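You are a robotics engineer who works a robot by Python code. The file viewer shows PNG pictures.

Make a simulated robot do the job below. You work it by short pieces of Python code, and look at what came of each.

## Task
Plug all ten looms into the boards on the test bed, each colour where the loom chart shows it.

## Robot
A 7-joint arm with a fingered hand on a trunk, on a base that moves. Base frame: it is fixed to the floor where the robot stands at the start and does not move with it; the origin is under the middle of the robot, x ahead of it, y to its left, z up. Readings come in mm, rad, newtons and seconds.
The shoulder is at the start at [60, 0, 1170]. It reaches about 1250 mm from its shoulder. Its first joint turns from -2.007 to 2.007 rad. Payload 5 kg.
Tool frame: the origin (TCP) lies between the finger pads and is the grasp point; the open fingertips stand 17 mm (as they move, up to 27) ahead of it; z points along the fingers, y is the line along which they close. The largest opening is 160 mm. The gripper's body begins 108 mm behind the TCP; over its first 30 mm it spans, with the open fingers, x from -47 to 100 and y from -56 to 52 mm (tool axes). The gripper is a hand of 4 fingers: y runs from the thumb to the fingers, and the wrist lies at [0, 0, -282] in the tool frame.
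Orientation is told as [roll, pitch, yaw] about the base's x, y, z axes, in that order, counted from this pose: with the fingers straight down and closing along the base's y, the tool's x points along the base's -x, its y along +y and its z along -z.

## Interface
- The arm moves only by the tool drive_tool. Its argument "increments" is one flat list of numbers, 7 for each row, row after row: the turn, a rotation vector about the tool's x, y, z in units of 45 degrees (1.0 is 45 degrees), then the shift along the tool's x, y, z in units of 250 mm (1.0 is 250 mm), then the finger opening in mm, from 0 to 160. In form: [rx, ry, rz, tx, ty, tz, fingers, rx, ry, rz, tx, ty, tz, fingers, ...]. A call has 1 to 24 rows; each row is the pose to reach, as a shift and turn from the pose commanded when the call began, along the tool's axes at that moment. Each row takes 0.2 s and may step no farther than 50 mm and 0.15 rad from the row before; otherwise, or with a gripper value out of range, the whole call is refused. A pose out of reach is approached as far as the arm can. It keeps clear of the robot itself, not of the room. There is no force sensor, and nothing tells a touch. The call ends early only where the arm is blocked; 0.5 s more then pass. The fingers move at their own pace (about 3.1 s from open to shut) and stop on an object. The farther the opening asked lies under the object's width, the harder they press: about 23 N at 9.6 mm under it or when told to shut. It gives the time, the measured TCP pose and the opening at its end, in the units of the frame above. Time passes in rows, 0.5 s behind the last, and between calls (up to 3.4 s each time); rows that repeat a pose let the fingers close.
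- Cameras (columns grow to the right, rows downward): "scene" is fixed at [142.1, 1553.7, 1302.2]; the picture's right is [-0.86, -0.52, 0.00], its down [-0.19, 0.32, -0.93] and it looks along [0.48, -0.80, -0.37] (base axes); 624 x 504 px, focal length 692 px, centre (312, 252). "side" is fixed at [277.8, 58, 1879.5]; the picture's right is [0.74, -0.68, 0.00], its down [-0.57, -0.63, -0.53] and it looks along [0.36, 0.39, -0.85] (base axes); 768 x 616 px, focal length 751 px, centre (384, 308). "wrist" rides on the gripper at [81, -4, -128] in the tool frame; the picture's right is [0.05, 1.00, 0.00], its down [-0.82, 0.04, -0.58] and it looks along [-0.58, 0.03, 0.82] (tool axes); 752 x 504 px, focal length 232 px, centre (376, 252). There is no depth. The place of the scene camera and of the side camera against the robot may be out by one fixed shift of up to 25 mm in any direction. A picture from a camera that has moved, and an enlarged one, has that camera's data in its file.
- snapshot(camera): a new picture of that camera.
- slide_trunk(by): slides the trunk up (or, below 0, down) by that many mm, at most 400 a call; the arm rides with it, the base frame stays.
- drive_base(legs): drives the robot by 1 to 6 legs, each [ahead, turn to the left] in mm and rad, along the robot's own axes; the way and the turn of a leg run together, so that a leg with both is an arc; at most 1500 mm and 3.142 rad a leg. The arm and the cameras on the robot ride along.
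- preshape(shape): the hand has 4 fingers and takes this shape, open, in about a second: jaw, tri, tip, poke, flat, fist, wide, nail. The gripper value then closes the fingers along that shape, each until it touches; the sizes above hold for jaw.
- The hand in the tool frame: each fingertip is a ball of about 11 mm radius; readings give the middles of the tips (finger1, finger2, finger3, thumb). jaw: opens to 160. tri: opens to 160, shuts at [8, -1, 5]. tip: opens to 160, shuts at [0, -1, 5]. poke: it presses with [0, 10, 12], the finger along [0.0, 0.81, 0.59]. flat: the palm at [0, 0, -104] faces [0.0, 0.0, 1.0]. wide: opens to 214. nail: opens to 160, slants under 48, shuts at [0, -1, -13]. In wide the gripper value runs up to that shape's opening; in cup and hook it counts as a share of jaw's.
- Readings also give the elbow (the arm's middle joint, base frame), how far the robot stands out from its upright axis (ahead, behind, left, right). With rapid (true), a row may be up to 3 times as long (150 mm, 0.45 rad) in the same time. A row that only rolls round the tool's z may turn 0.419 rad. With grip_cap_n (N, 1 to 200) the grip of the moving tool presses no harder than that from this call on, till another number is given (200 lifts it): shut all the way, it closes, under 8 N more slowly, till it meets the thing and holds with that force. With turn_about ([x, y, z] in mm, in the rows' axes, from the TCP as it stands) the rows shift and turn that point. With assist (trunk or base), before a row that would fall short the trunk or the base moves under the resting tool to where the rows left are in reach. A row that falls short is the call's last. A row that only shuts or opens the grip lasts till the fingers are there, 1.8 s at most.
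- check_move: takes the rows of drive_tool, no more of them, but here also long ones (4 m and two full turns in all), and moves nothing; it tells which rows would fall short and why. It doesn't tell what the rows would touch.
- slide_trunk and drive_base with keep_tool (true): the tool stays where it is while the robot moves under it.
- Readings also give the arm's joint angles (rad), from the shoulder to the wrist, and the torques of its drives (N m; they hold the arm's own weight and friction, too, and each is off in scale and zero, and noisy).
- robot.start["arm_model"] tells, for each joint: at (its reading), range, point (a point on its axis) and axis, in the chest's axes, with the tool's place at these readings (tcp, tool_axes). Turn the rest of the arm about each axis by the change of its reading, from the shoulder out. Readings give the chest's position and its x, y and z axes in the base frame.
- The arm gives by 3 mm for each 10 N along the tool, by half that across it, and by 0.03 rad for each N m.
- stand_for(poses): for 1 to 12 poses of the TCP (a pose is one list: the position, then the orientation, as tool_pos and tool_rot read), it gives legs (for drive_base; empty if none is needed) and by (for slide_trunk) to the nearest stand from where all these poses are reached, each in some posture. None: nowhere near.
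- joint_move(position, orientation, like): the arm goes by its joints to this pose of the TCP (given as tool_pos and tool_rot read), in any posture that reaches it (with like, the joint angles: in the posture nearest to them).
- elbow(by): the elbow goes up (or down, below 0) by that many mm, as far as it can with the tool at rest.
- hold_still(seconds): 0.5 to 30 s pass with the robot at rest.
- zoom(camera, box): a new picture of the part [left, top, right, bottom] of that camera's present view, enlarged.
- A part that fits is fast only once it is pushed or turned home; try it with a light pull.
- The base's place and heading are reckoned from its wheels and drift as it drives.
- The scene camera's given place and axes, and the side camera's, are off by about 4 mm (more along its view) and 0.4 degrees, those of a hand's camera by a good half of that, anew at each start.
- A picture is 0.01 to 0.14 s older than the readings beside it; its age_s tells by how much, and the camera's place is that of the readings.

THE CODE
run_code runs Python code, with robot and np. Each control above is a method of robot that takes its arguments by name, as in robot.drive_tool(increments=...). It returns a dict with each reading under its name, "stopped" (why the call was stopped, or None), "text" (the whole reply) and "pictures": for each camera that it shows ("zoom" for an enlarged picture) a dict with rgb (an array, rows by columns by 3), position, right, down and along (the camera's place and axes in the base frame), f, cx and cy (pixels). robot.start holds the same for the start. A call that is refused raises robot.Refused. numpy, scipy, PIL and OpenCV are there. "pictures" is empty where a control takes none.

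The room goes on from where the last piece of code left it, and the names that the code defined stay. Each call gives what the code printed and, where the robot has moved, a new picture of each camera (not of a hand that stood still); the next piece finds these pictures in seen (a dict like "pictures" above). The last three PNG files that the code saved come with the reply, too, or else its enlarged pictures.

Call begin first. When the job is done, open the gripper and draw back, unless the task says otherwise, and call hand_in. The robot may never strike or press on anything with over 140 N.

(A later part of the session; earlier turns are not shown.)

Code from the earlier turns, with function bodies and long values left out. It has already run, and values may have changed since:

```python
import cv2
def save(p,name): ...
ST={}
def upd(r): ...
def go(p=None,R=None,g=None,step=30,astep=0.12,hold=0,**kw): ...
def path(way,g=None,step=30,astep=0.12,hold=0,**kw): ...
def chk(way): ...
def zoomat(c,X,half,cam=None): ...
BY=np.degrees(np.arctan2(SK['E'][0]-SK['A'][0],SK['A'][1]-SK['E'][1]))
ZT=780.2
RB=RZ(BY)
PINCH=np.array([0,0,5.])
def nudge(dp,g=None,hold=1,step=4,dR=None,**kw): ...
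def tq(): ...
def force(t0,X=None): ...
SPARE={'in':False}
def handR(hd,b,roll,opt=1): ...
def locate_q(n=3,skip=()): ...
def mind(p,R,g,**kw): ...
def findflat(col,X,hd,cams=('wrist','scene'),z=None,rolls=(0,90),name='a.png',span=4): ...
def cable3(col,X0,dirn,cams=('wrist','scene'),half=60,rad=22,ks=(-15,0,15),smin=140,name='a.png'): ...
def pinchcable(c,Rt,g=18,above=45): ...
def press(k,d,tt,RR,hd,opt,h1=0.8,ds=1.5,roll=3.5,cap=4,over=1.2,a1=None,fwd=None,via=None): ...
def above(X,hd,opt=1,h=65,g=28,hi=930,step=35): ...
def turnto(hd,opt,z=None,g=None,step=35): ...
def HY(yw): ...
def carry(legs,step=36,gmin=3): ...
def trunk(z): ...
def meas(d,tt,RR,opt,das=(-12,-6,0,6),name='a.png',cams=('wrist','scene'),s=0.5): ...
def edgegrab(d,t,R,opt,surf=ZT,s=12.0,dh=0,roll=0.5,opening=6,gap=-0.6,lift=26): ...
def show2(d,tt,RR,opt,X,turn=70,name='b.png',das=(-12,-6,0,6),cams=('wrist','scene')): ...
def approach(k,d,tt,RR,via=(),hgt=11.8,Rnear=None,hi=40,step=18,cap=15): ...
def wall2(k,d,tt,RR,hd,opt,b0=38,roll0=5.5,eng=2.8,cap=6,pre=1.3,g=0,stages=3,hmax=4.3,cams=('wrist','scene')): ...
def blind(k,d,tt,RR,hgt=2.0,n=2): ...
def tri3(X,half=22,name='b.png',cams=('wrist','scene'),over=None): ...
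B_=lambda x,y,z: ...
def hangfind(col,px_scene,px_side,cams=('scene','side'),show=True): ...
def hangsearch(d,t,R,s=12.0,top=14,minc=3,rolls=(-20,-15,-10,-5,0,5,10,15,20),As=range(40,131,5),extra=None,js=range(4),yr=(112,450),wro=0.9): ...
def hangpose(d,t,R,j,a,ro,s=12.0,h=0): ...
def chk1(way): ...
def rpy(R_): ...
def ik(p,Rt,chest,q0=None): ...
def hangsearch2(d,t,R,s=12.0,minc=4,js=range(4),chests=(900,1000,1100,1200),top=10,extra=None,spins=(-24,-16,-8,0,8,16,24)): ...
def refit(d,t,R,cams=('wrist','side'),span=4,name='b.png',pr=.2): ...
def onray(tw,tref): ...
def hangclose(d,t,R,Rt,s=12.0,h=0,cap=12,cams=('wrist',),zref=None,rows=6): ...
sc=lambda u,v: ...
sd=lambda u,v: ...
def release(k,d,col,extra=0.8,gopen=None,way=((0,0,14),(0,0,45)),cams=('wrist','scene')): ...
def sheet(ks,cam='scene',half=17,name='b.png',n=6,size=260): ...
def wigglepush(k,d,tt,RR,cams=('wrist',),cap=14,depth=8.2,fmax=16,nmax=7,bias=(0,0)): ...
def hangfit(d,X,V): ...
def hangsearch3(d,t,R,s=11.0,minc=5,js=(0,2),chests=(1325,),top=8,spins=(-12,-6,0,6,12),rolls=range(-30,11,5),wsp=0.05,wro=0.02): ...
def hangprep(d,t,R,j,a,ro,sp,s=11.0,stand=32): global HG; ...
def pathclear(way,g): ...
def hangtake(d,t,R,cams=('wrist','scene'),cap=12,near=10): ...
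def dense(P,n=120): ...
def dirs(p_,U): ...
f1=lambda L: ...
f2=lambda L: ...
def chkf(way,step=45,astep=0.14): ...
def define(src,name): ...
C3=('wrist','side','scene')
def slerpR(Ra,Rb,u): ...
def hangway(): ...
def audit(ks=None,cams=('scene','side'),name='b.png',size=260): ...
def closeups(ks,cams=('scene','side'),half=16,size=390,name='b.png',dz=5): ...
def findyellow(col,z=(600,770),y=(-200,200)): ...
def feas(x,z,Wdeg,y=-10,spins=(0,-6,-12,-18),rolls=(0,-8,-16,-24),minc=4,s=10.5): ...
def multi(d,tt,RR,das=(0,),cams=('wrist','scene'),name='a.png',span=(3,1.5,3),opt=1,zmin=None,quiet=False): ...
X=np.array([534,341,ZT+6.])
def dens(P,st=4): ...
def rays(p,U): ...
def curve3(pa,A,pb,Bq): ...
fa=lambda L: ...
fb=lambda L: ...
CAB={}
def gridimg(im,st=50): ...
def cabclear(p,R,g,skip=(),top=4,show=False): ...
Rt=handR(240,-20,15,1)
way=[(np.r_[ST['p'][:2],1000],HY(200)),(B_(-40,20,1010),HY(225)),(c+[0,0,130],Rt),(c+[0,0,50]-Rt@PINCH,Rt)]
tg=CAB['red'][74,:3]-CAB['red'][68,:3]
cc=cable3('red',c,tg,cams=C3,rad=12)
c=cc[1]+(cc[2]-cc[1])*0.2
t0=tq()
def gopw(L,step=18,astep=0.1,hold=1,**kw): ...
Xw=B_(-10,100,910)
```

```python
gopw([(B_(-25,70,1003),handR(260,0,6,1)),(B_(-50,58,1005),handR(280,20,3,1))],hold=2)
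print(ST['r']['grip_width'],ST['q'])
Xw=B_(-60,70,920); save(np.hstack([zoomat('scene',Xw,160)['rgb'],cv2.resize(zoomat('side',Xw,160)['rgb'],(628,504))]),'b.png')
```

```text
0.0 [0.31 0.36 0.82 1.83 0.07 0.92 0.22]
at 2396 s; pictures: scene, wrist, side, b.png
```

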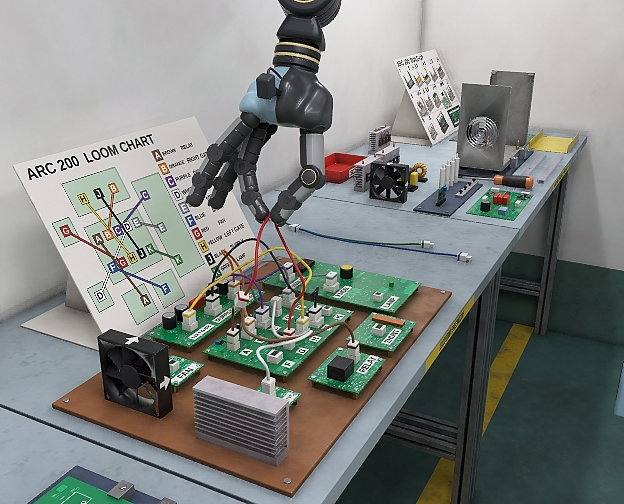

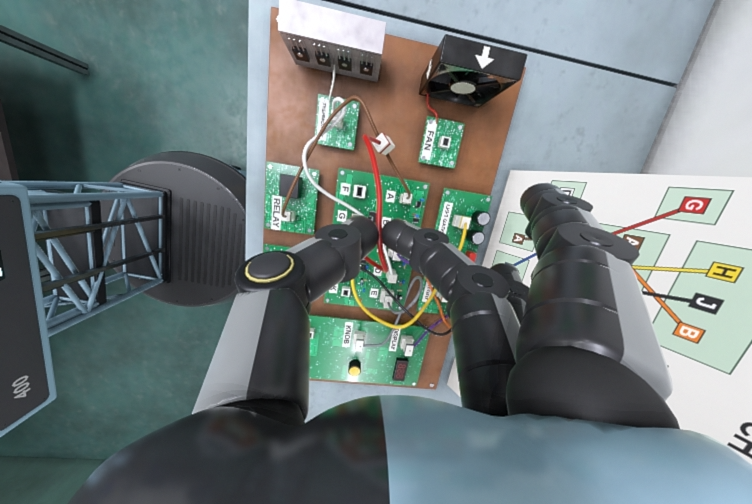

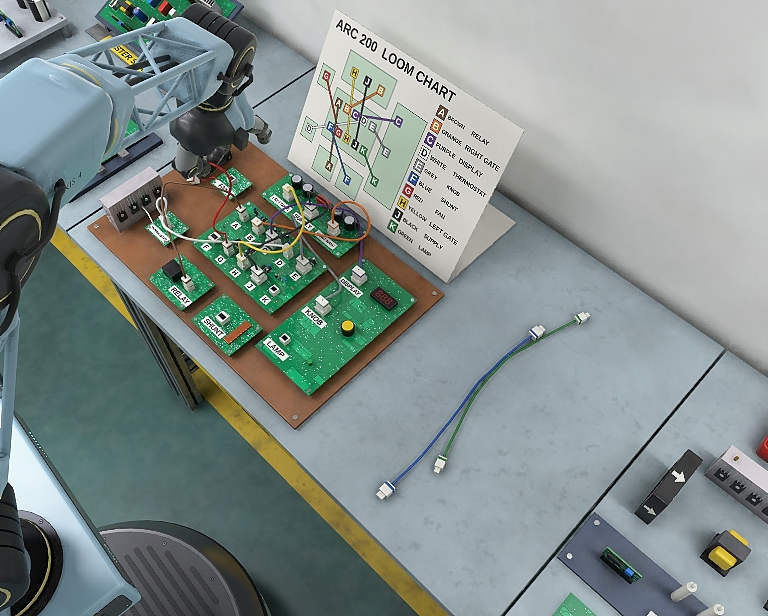

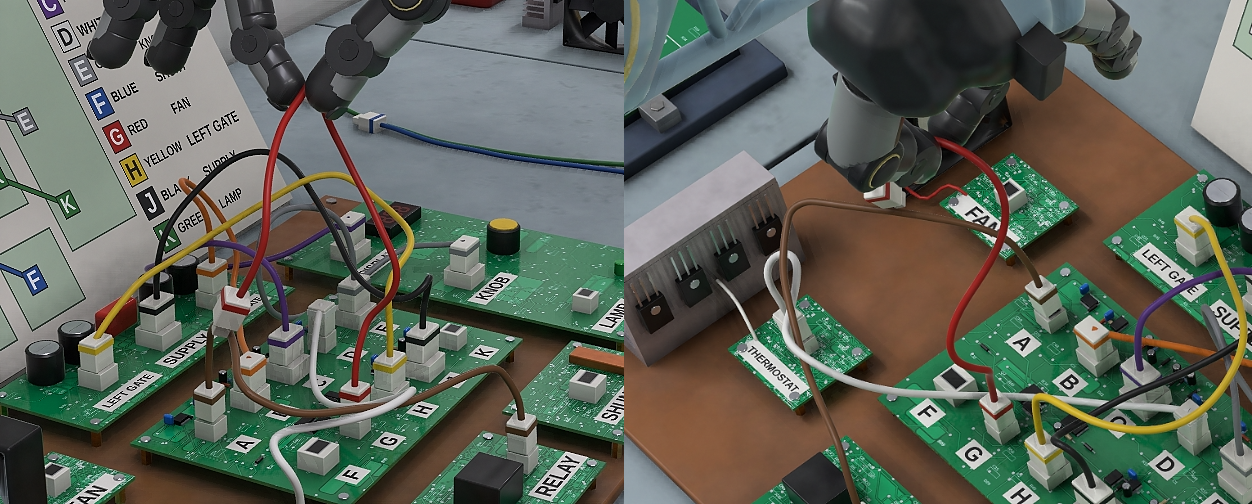

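```python
gopw([(B_(-62,55,1024),handR(285,32,3,1))],hold=2,step=10)
Xw=B_(-60,70,920); a=np.hstack([zoomat('scene',Xw,160)['rgb'],zoomat('wrist',B_(-45,120,900),60)['rgb']])
print(ST['r']['grip_width'],ST['q']); save(a,'b.png')
```

```text
0.0 [ 0.47  0.39  0.9   1.85  0.31  0.96 -0.07]
at 2400 s; pictures: scene, wrist, side, b.png
```

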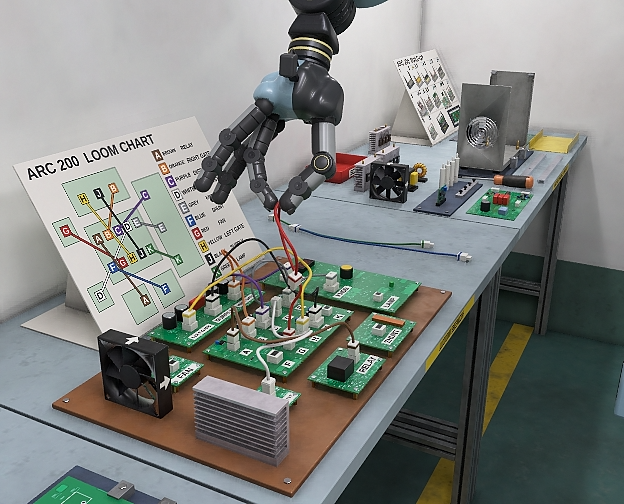

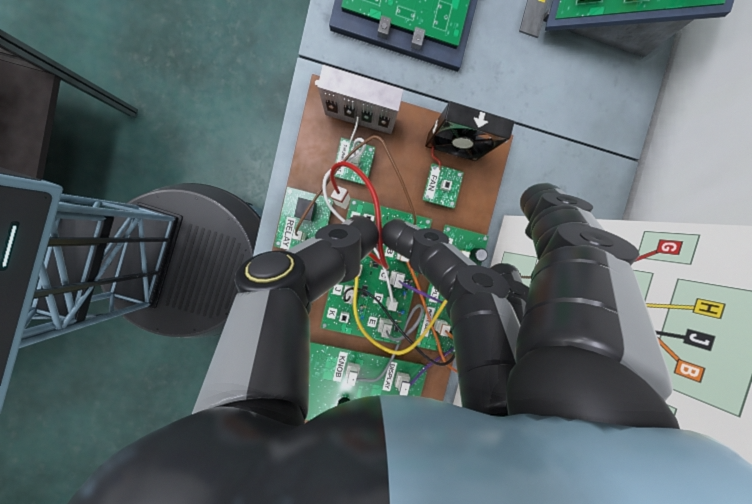

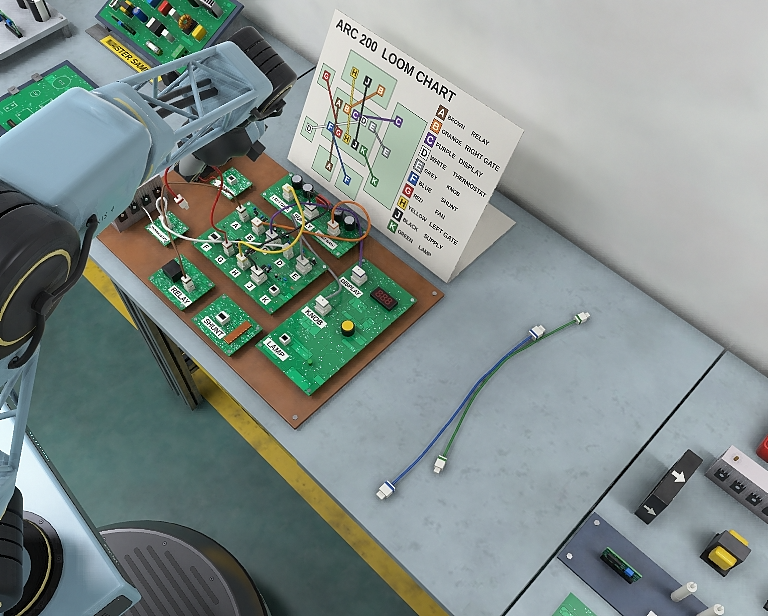

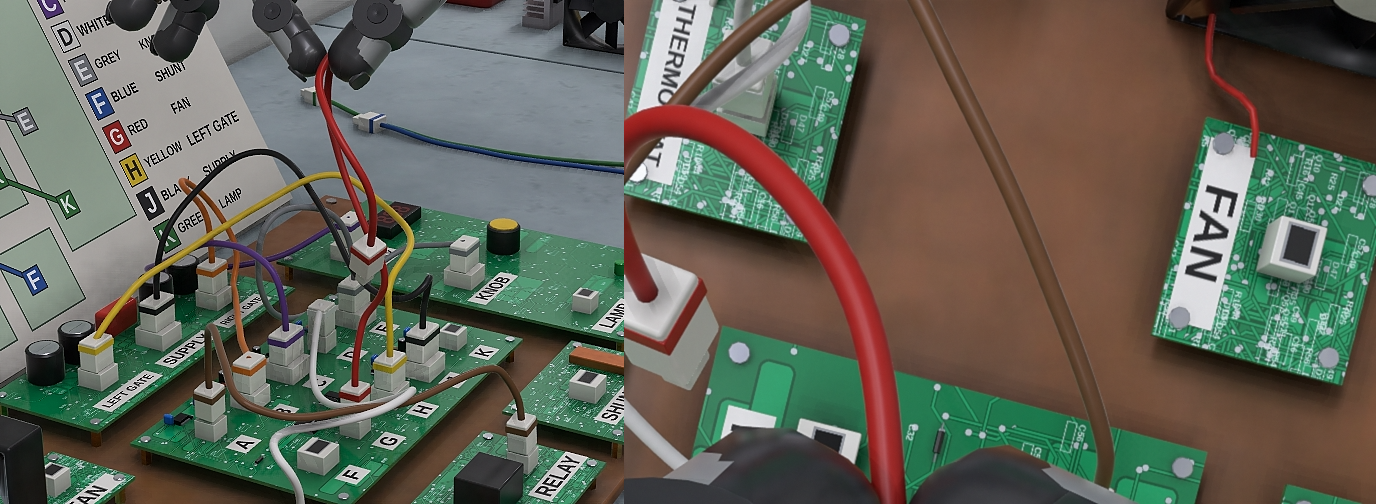

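```python
gopw([(B_(-85,40,1020),handR(320,30,3,1)),(B_(-125,15,1005),handR(350,28,3,1)),(B_(-185,0,955),handR(360,25,3,1)),(B_(-225,-8,895),handR(364,20,3,1))],hold=2,step=16)
Xw=B_(-190,0,850); save(np.hstack([zoomat('scene',Xw,160)['rgb'],cv2.resize(zoomat('side',Xw,160)['rgb'],(628,504))]),'b.png')
print(ST['r']['grip_width'],ST['q'])
```

```text
0.0 [ 0.45  0.5   1.08  2.1  -0.24  1.1  -0.89]
at 2405 s; pictures: scene, wrist, side, b.png
```

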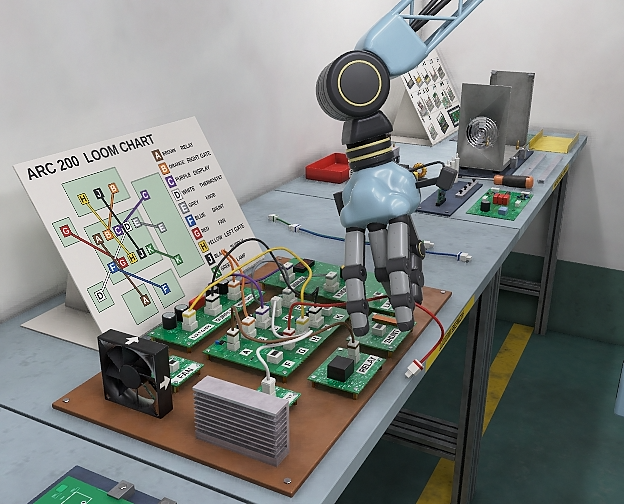

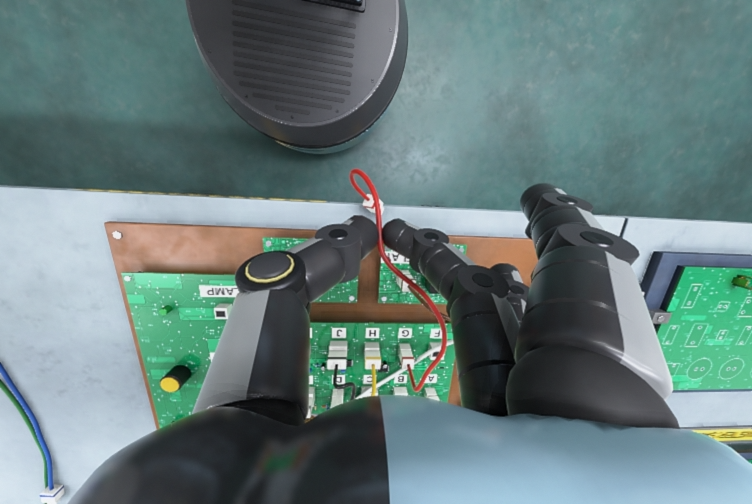

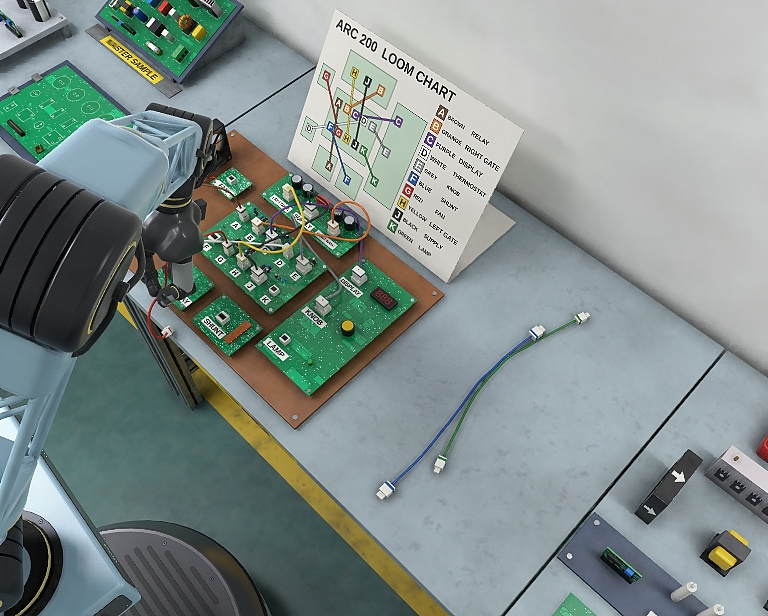

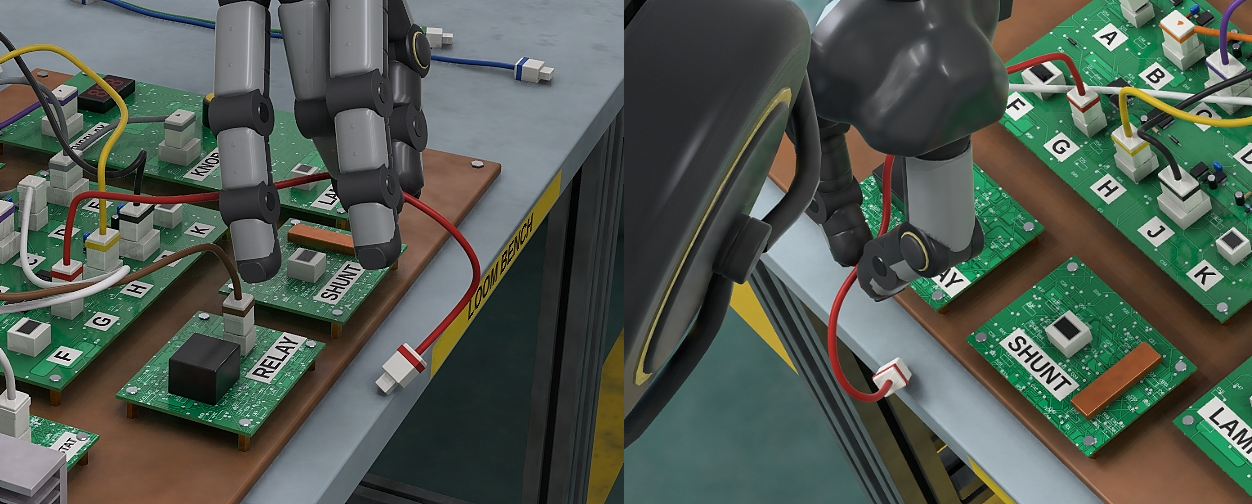

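```python
def two(Xw,h=100,name='b.png',cams=('scene','side')):
    save(np.hstack([cv2.resize(zoomat(c_,Xw,h)['rgb'],(628,504)) for c_ in cams]),name)
gopw([(B_(-236,-8,893),handR(364,40,3,1)),(B_(-243,-8,850),handR(364,40,3,1))],hold=2,step=10)
two(B_(-230,-8,810),110)
print(ST['r']['grip_width'],ST['q'])
```

```text
0.0 [ 0.35  0.76  0.98  1.99 -0.21  1.3  -0.88]
at 2408 s; pictures: scene, wrist, side, b.png
```

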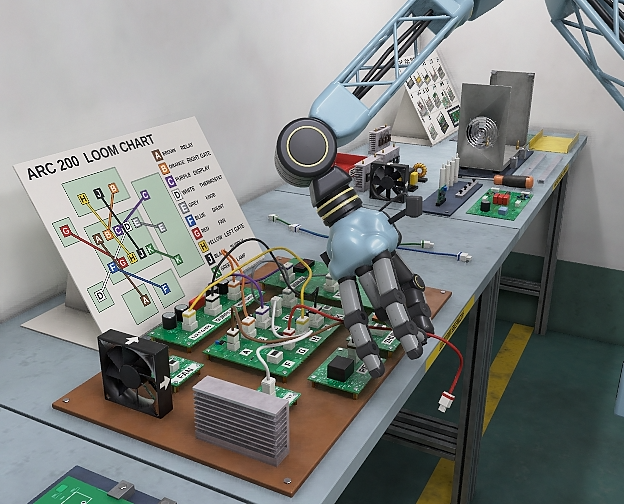

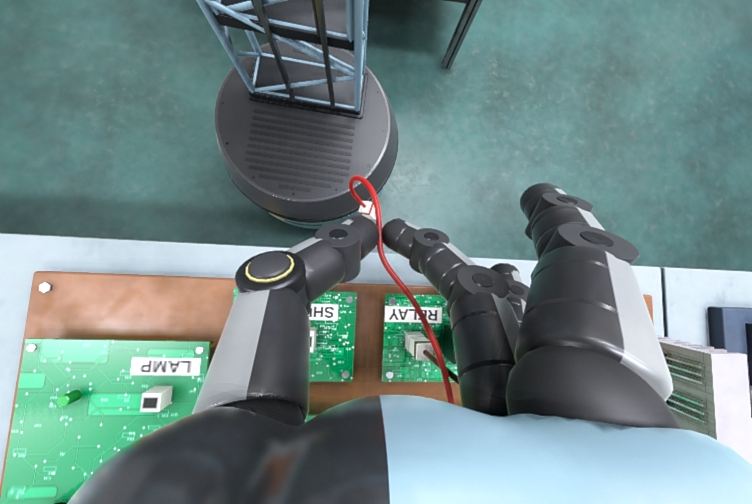

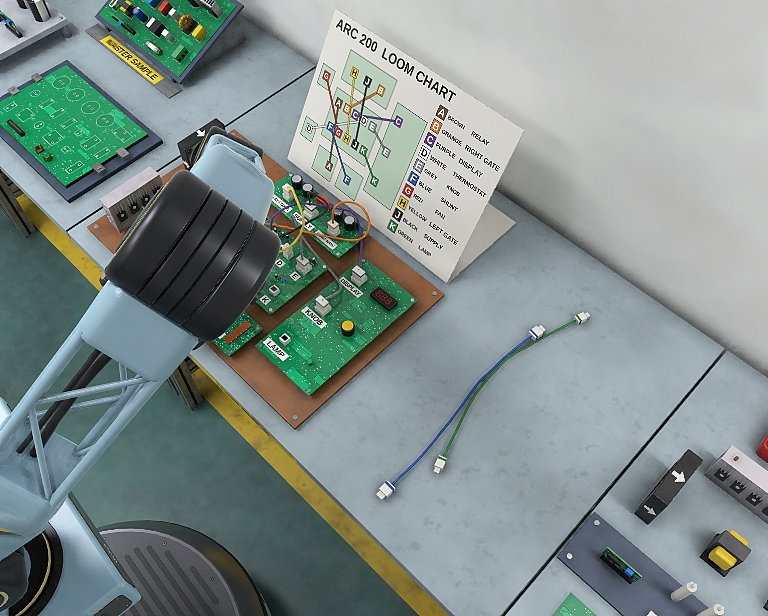

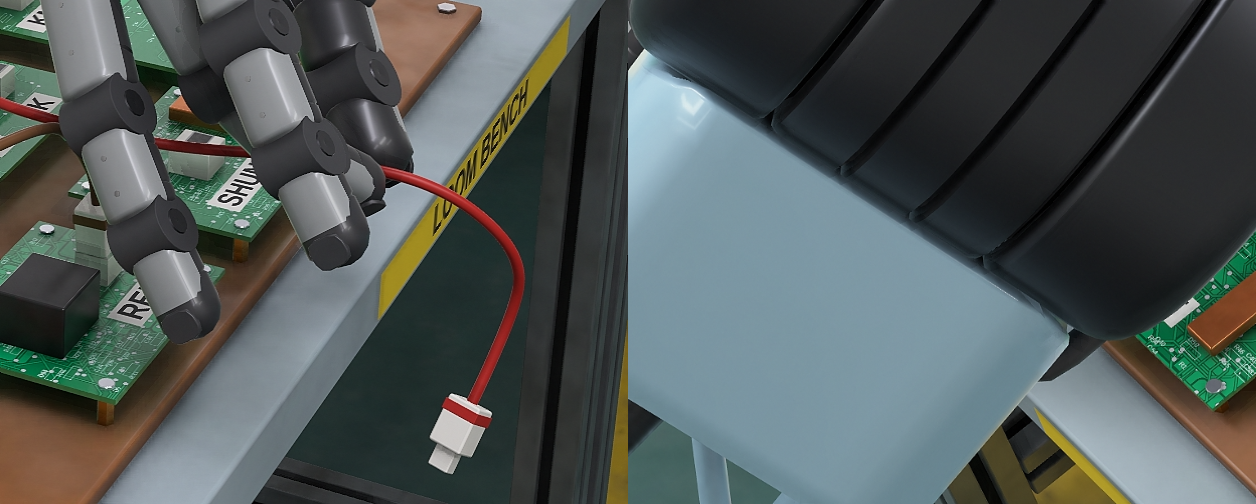

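```python
gopw([(B_(-240,-20,840),handR(364,36,8,1))],hold=1,step=8)
nudge([0,0,0],g=20,hold=3,grip_cap_n=200); SPARE['in']=False
nudge(RB@[8,0,30.],step=8,hold=0); go(B_(-220,-40,960),HY(364),step=20,hold=2)
turnto(240,1); 
two(B_(-200,0,790),150)
```

```text
at 2417 s; pictures: scene, wrist, side, b.png
```

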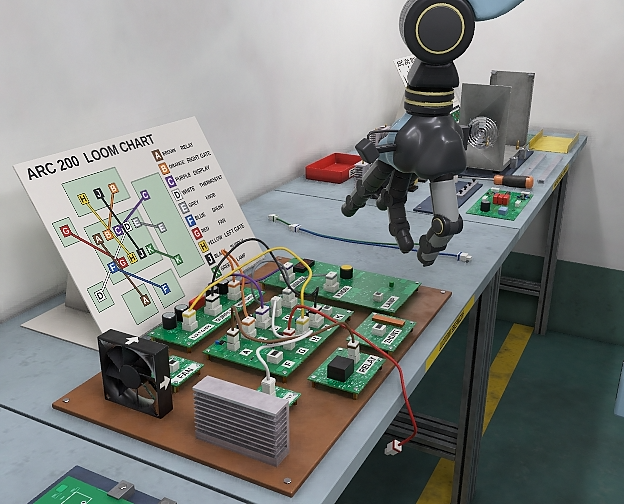

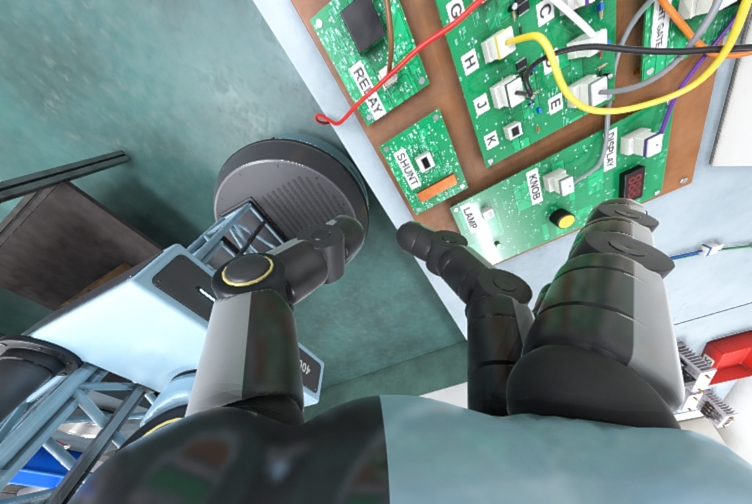

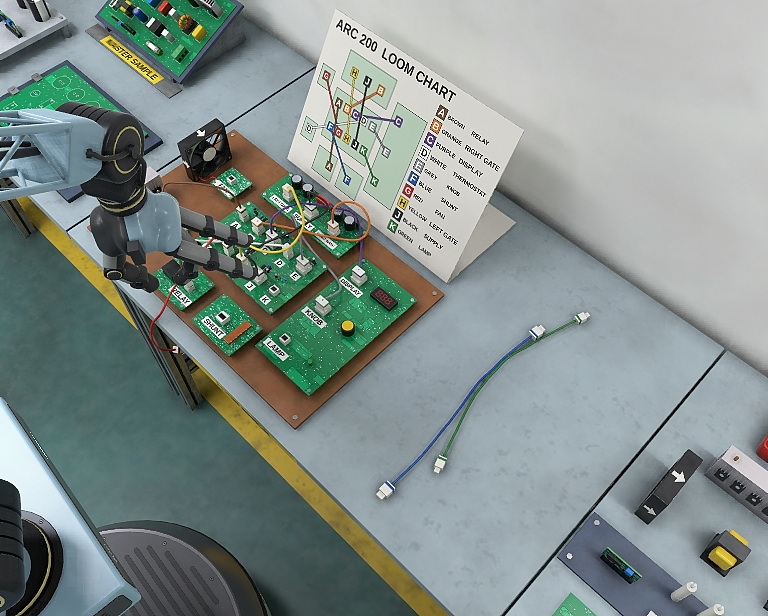

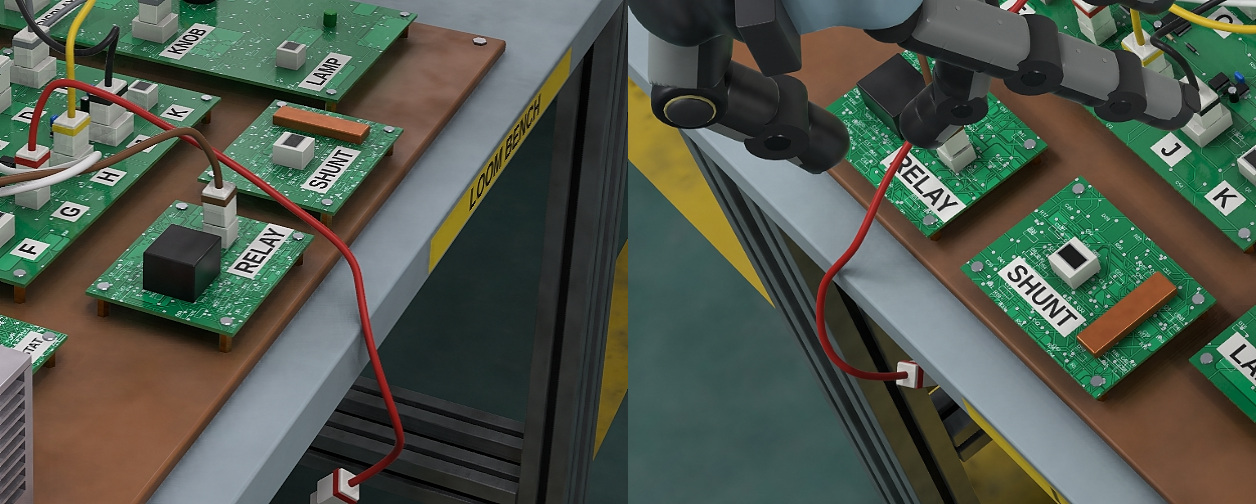

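```python
X=np.array([534,341,ZT+6.]); above(X,190,1,hi=960); locate_q()
d,t,R=findflat('blue',X,190,span=6)
```

```text
STOPPED stopped in row 7: the arm was blocked (arm near the robot's body); the commanded pose is now the measured one
Traceback (most recent call last):
  File "code428", line 1, in <module>
    X=np.array([534,341,ZT+6.]); above(X,190,1,hi=960); locate_q()
                                 ~~~~~^^^^^^^^^^^^^^^^
  File "code129", line 11, in above
    SPARE['in']=False; path(way,g=g,step=step,hold=1,grip_cap_n=200)
                       ~~~~^^^^^^^^^^^^^^^^^^^^^^^^^^^^^^^^^^^^^^^^^
  File "code8", line 41, in path
    return run(rows_for(way,step,astep),g,hold,**kw)
  File "code95", line 19, in run
    print('STOPPED',r['stopped']); raise RuntimeError(r['text'][:600])
                                   ^^^^^^^^^^^^^^^^^^^^^^^^^^^^^^^^^^^
RuntimeError: time: 2419.1
tool_pos: [493.9, 587.2, 957.5]
tool_rot: [0.027, 0.012, -2.437]
grip_width: 28.4
shape: tip
fingertips: [[29.7, 125.2, -14.7], [0.1, 24.2, 5.6], [-30.5, 125.2, -15.3], [0.4, -26.6, 4.0]]
joint angles: [0.579, -0.033, 0.654, 2.285, 0.007, 0.859, 0.927]
joint torques: [-1.22, -14.82, -0.3, -13.07, 0.13, -0.39, 0.03]
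elbow: [102.7, 569.5, 1498.5]
joints allow a turn about the tool's z of: [1.396, -3.84]
trunk travel left (down, up): [-353.0, 637.0]
robot x, y, heading: [19.7, 562.7, -0.014]
stands out: [602.0, 310.0, 350.0, 350.0]
chest position: [13.2, 561.0, 998.0]
chest axes: [[0
at 2419 s; pictures: scene, wrist, side
```

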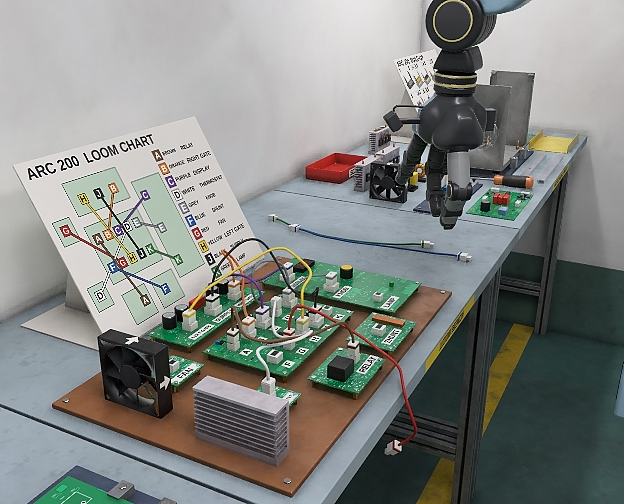

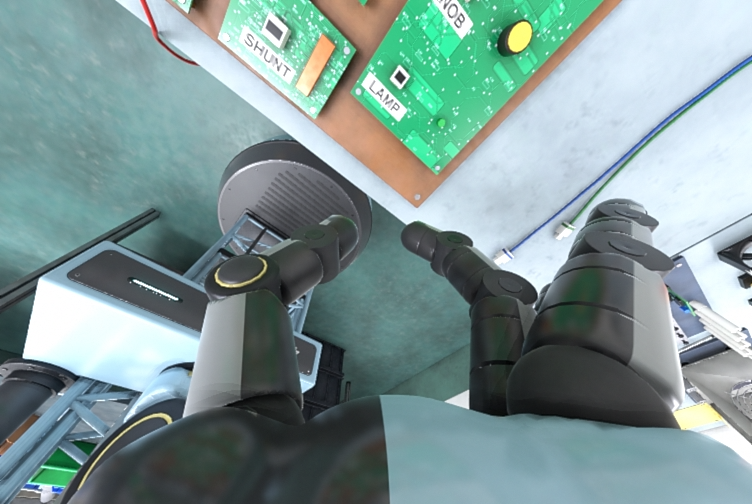

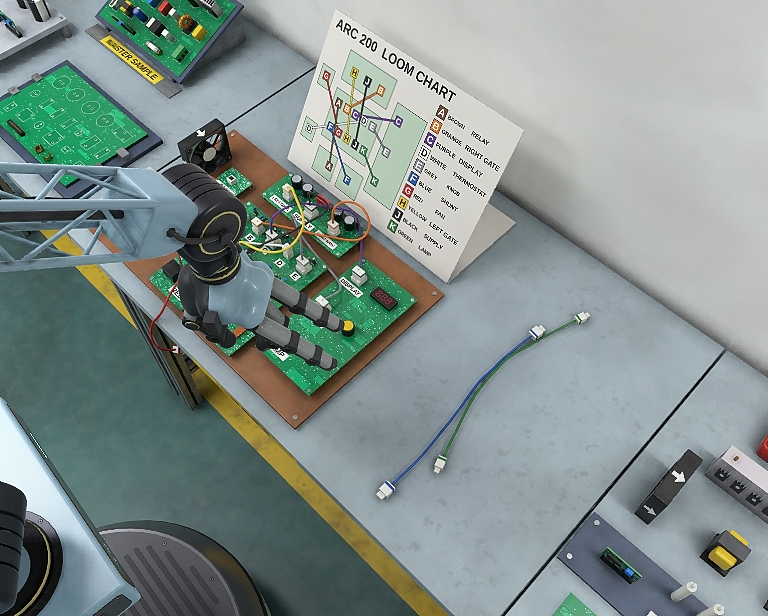

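```python
go(ST['p']+[70,-20,10],ST['R'],step=20,hold=1); print(ST['q'])
r=upd(robot.joint_move(position=[600,470,960],orientation=ST['r']['tool_rot'],like=[0.0,0.2,0.0,2.0,0,0.85,0.9])); print(r['stopped'],ST['q'])
above(X,190,1,hi=930); locate_q(); print(ST['q'])
d,t,R=findflat('blue',X,190,span=6)
```

```text
[ 0.56  0.12  0.63  2.12 -0.1   0.91  0.99]
None [ 0.19  0.18  0.03  2.03 -0.01  0.91  0.7 ]
[ 0.3   0.28 -0.14  2.18  0.01  0.66  0.95]
[526.73 338.8  785.89] bed [-186.23 -455.14  785.89] heading -178 slant 0 roll -0 W 16.55 [0.98, 0.95]
at 2425 s; pictures: scene, wrist, side, a.png
```

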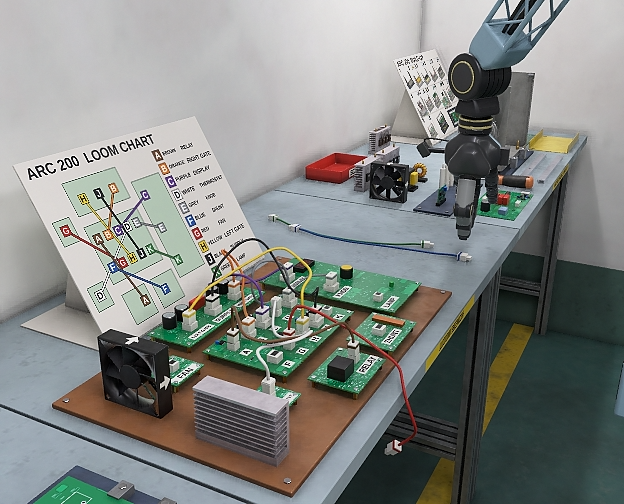

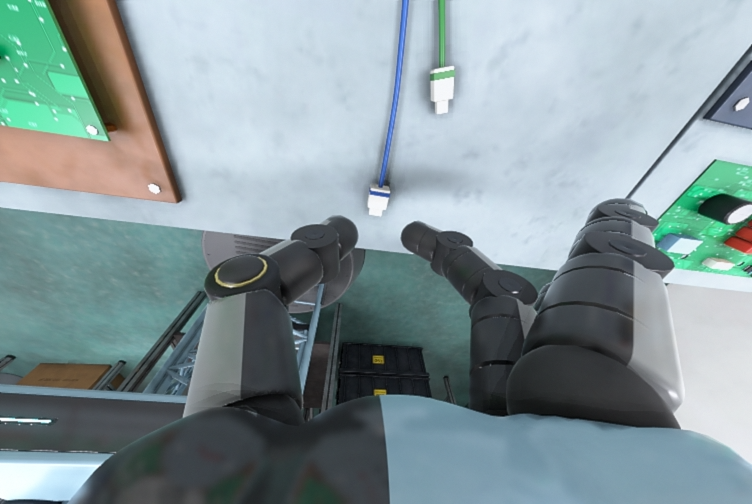

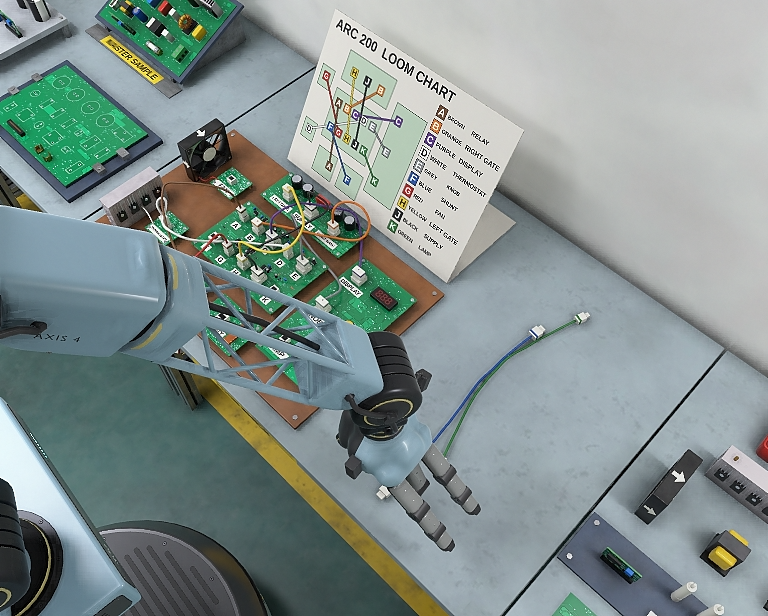

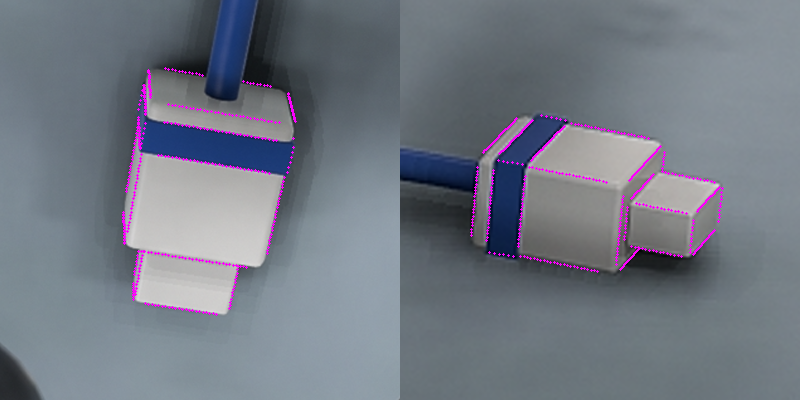

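```python
trunk(915)
tt,RR=edgegrab(d,t,R,1); print(ST['q'])
```

```text
trunk None 916.8 [ 0.3   0.17 -0.12  2.11 -0.01  0.84  0.97]
[(-0.4, 'table', 'tnail'), (-0.1, 'table', 'fnail'), (2.0, 'table', 'ftip')]
camera offset [-0.34  1.52  0.13] [0.94] False
closed 13.3
bed [-184.48 -453.69  812.06] n [-1.    0.01  0.01] [0.94, 0.73] a=-0.4 pinch [-11.41   0.91   7.29] y [ 0.01  1.   -0.04] g 13.3
[ 0.3   0.23 -0.14  2.11  0.03  0.8   1.05]
at 2434 s; pictures: scene, wrist, side, b.png
```

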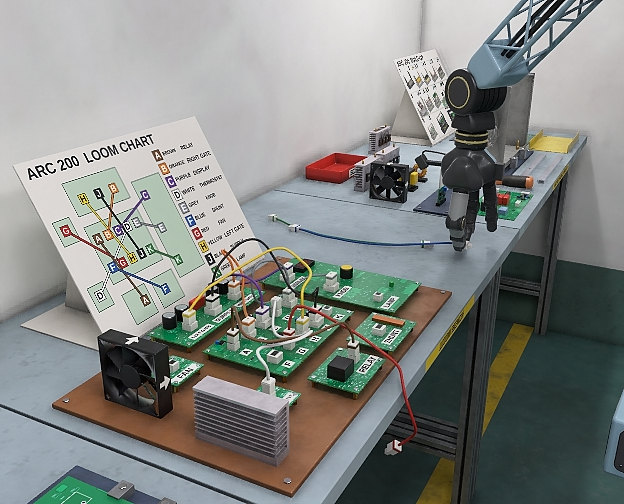

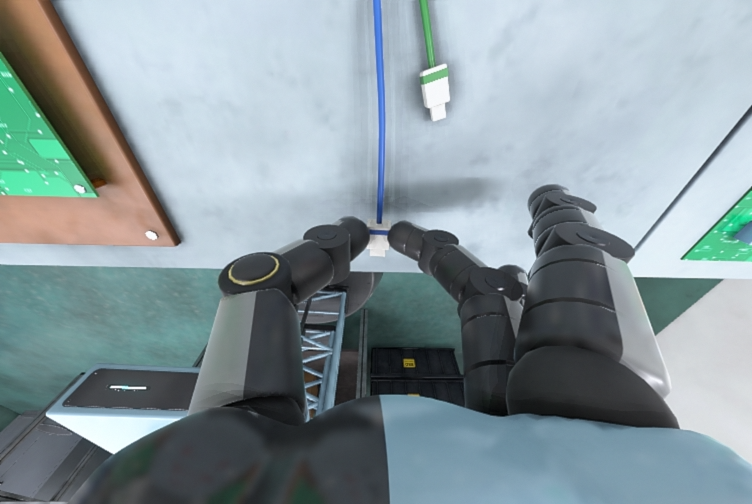

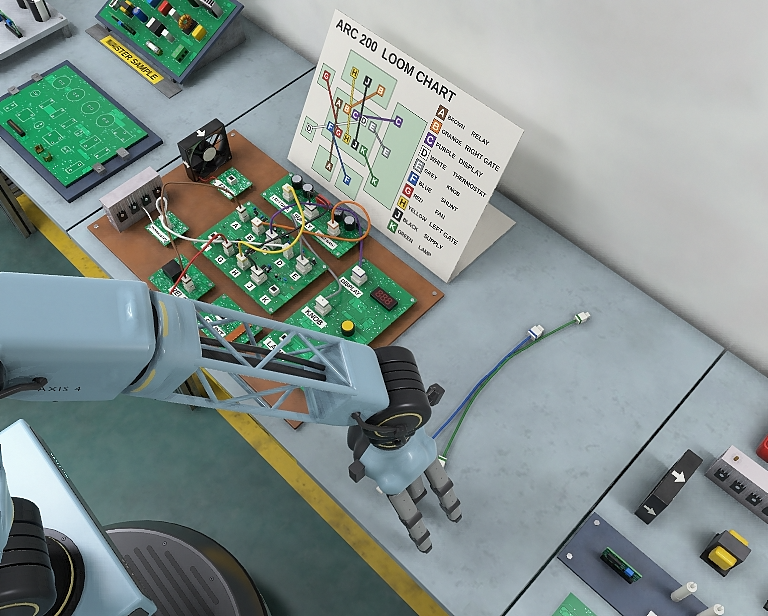

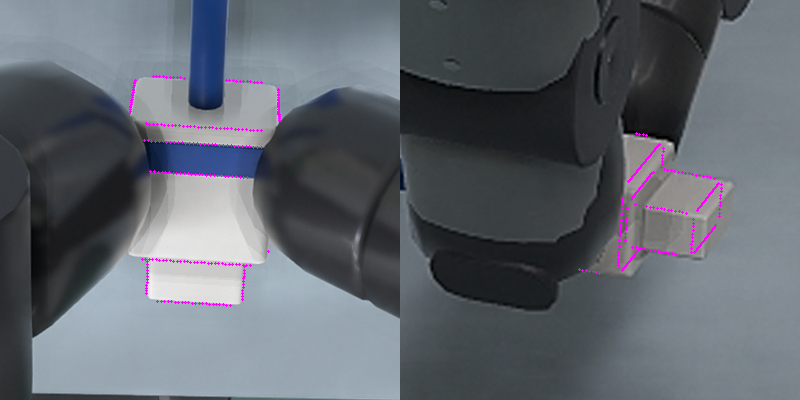

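```python
carry([[((560,350,900),183),((630,365,1020),184),((710,385,1130),184),((750,400,1195),184)]])
robot.hold_still(seconds=1.5); print(ST['q'])
```

```text
g 13.3 [ 0.15  0.43 -0.1   0.97 -0.    1.74  1.25]
at 2439 s; pictures: scene, wrist, side
```

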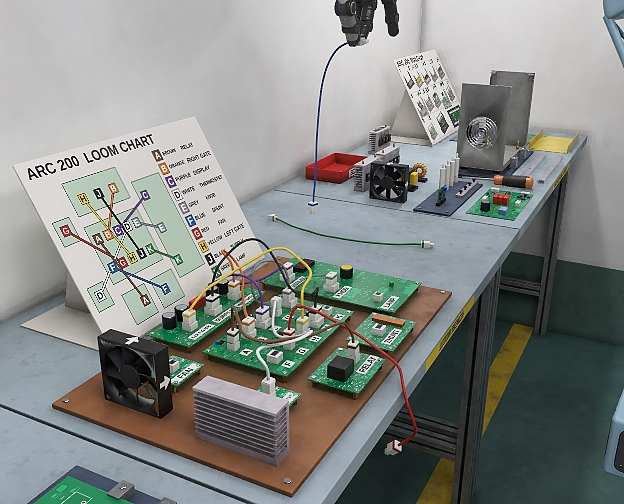

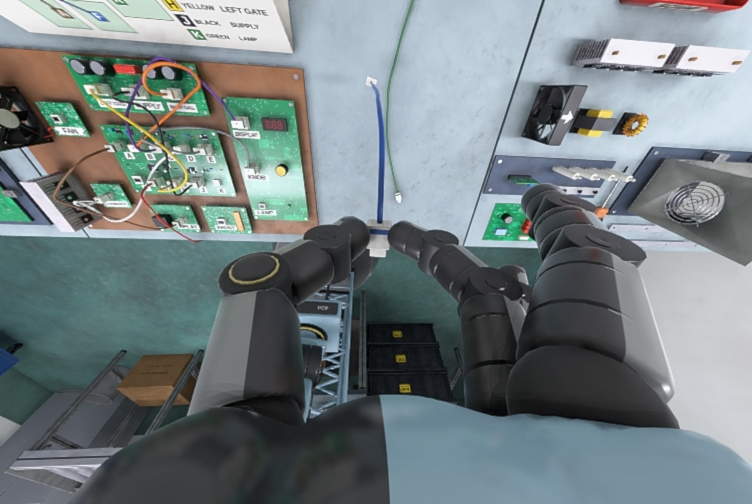

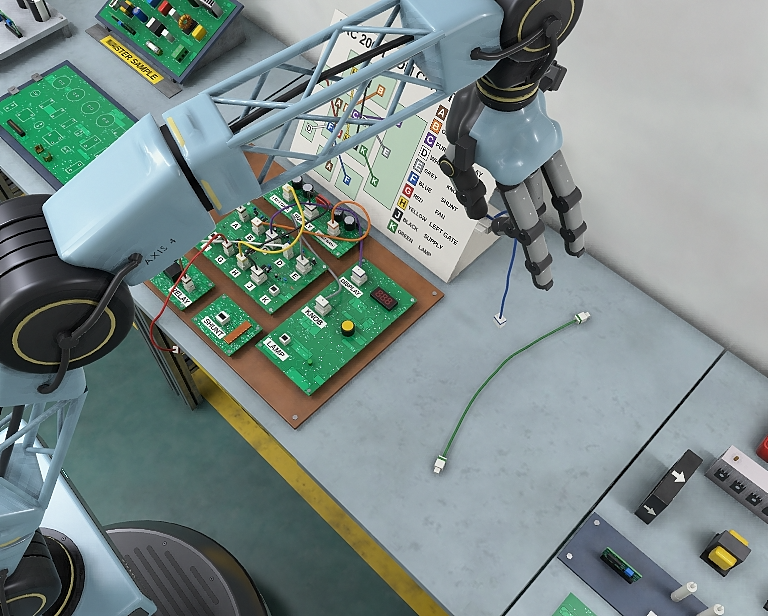

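```python
carry([[((735,515,1195),184),((735,525,1130),184),((680,580,1010),184),((605,625,890),184)]])
locate_q(); tt,RR=meas(d,tt,RR,1); print(ST['q'])
```

```text
g 12.8 bed [-103.19 -174.87  876.65] n [-1.   -0.02  0.06] [0.97, 0.83] a=-3.7 pinch [-11.05   1.21   7.82] y [ 0.02  0.99 -0.11] g 12.8
[-0.17  0.18 -0.02  2.   -0.05  0.96  1.67]
at 2444 s; pictures: scene, wrist, side, a.png
```

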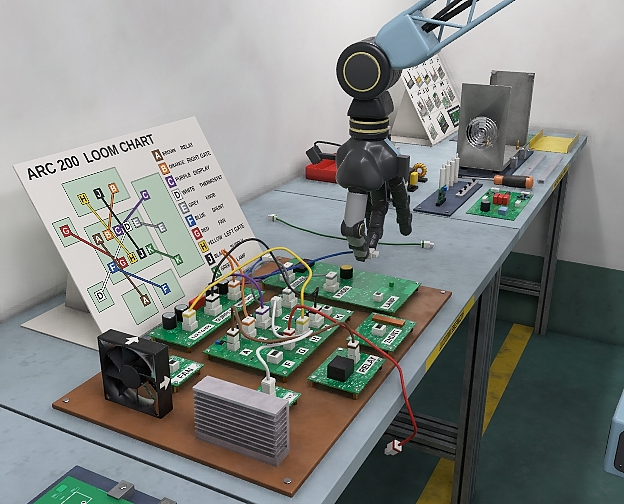

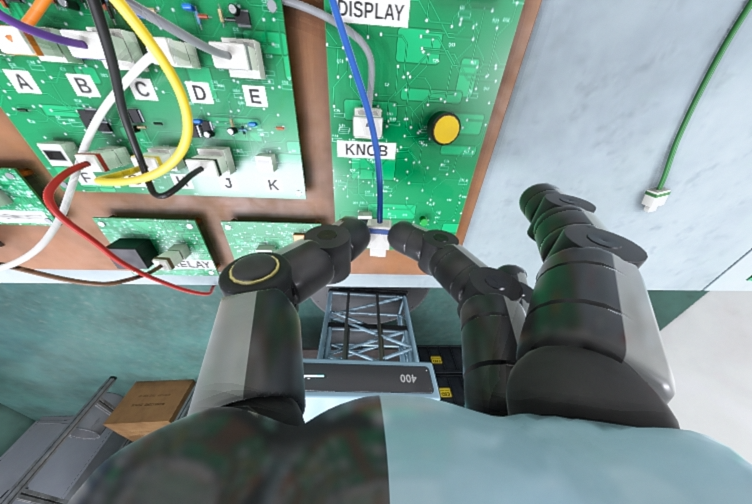

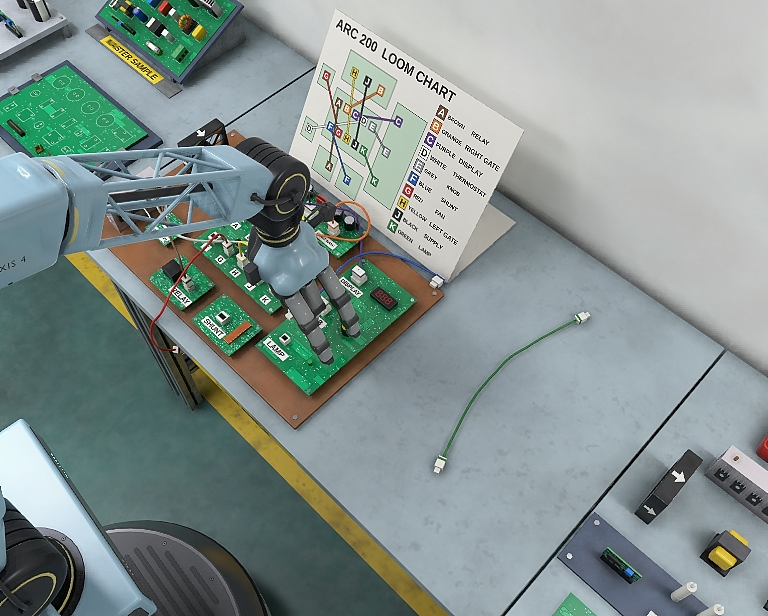

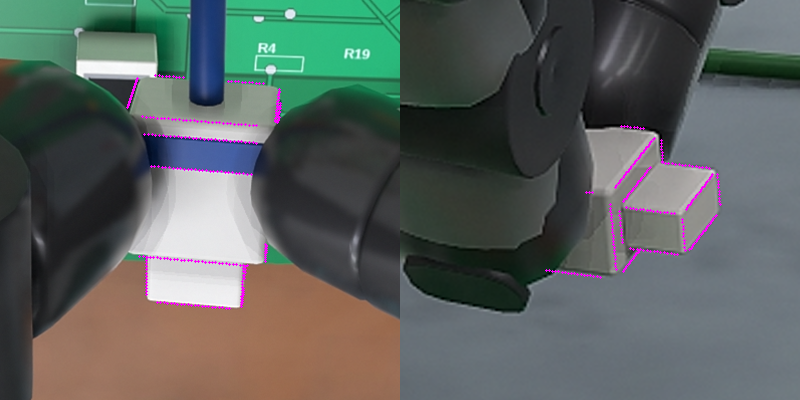

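```python
tt,RR=press('LAMP',d,tt,RR,180+BY,1,ds=0.3,a1=20,h1=0.6)
tt,RR=meas(d,tt,RR,1)
```

```text
h1 0.6 [(0.3, 'dispb', 'tnail'), (2.0, 'dispb', 'sp30'), (2.2, 'sLAMP', 'ttip')]
g 7.2 h 8.1
bed [-130.4  -162.16  830.22] n [-1.   -0.09  0.02] [0.42, 0.42] a=19.3 pinch [-12.02   2.97   1.1 ] y [ 0.1  1.  -0. ] g 4.1
at 2453 s; pictures: scene, wrist, side, a.png
```

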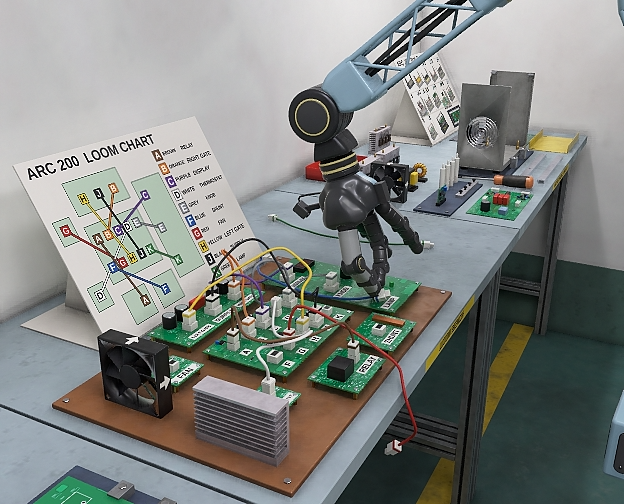

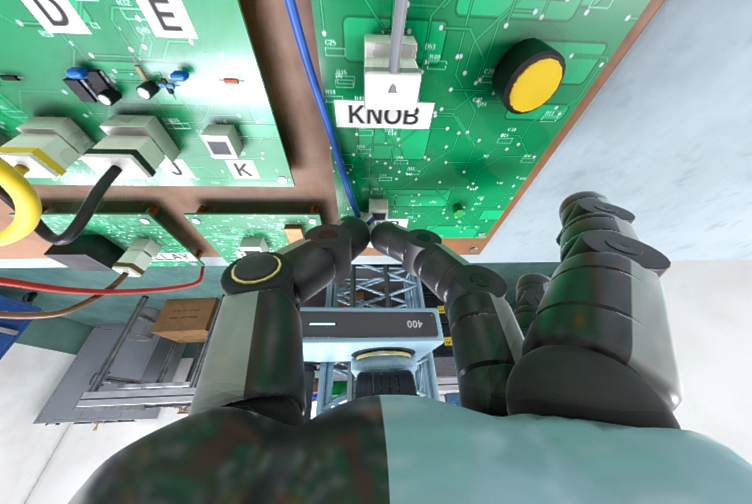

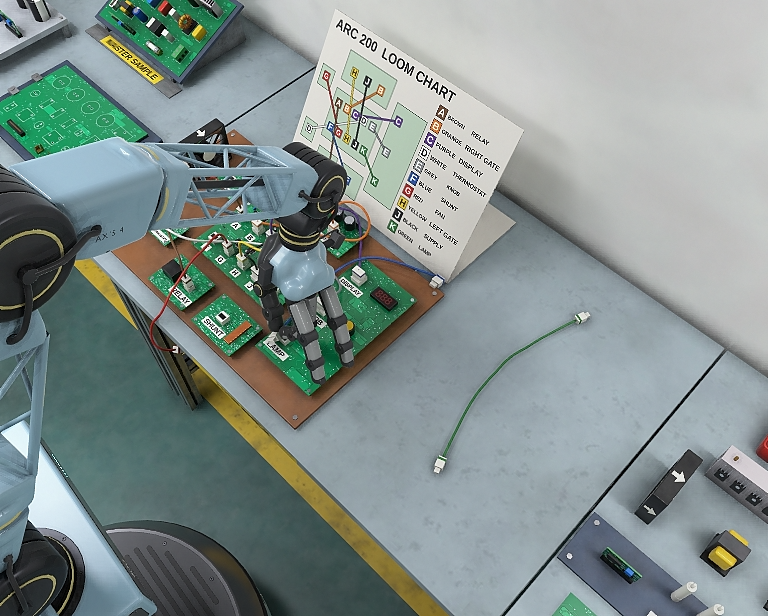

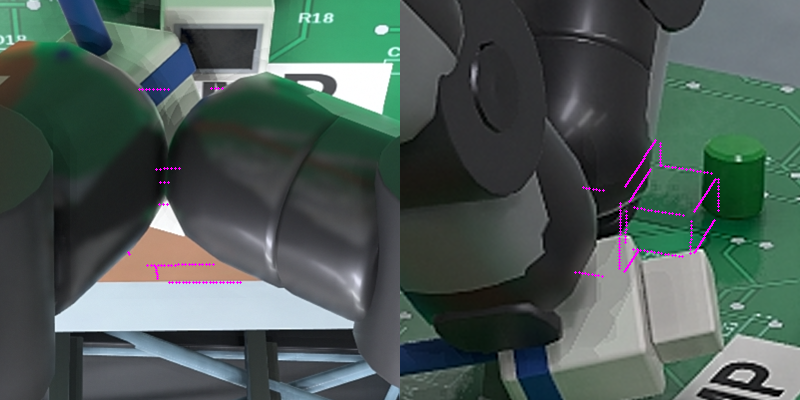

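```python
nudge([0,0,0],g=22,hold=2,grip_cap_n=200); SPARE['in']=False
go(B_(-125,-160,875),HY(184),step=8,hold=2); locate_q()
Xw=B_(-120,-152,812); save(np.hstack([cv2.resize(zoomat(c_,Xw,30)['rgb'],(520,420)) for c_ in C3]),'b.png')
```

```text
at 2456 s; pictures: scene, wrist, side, b.png
```

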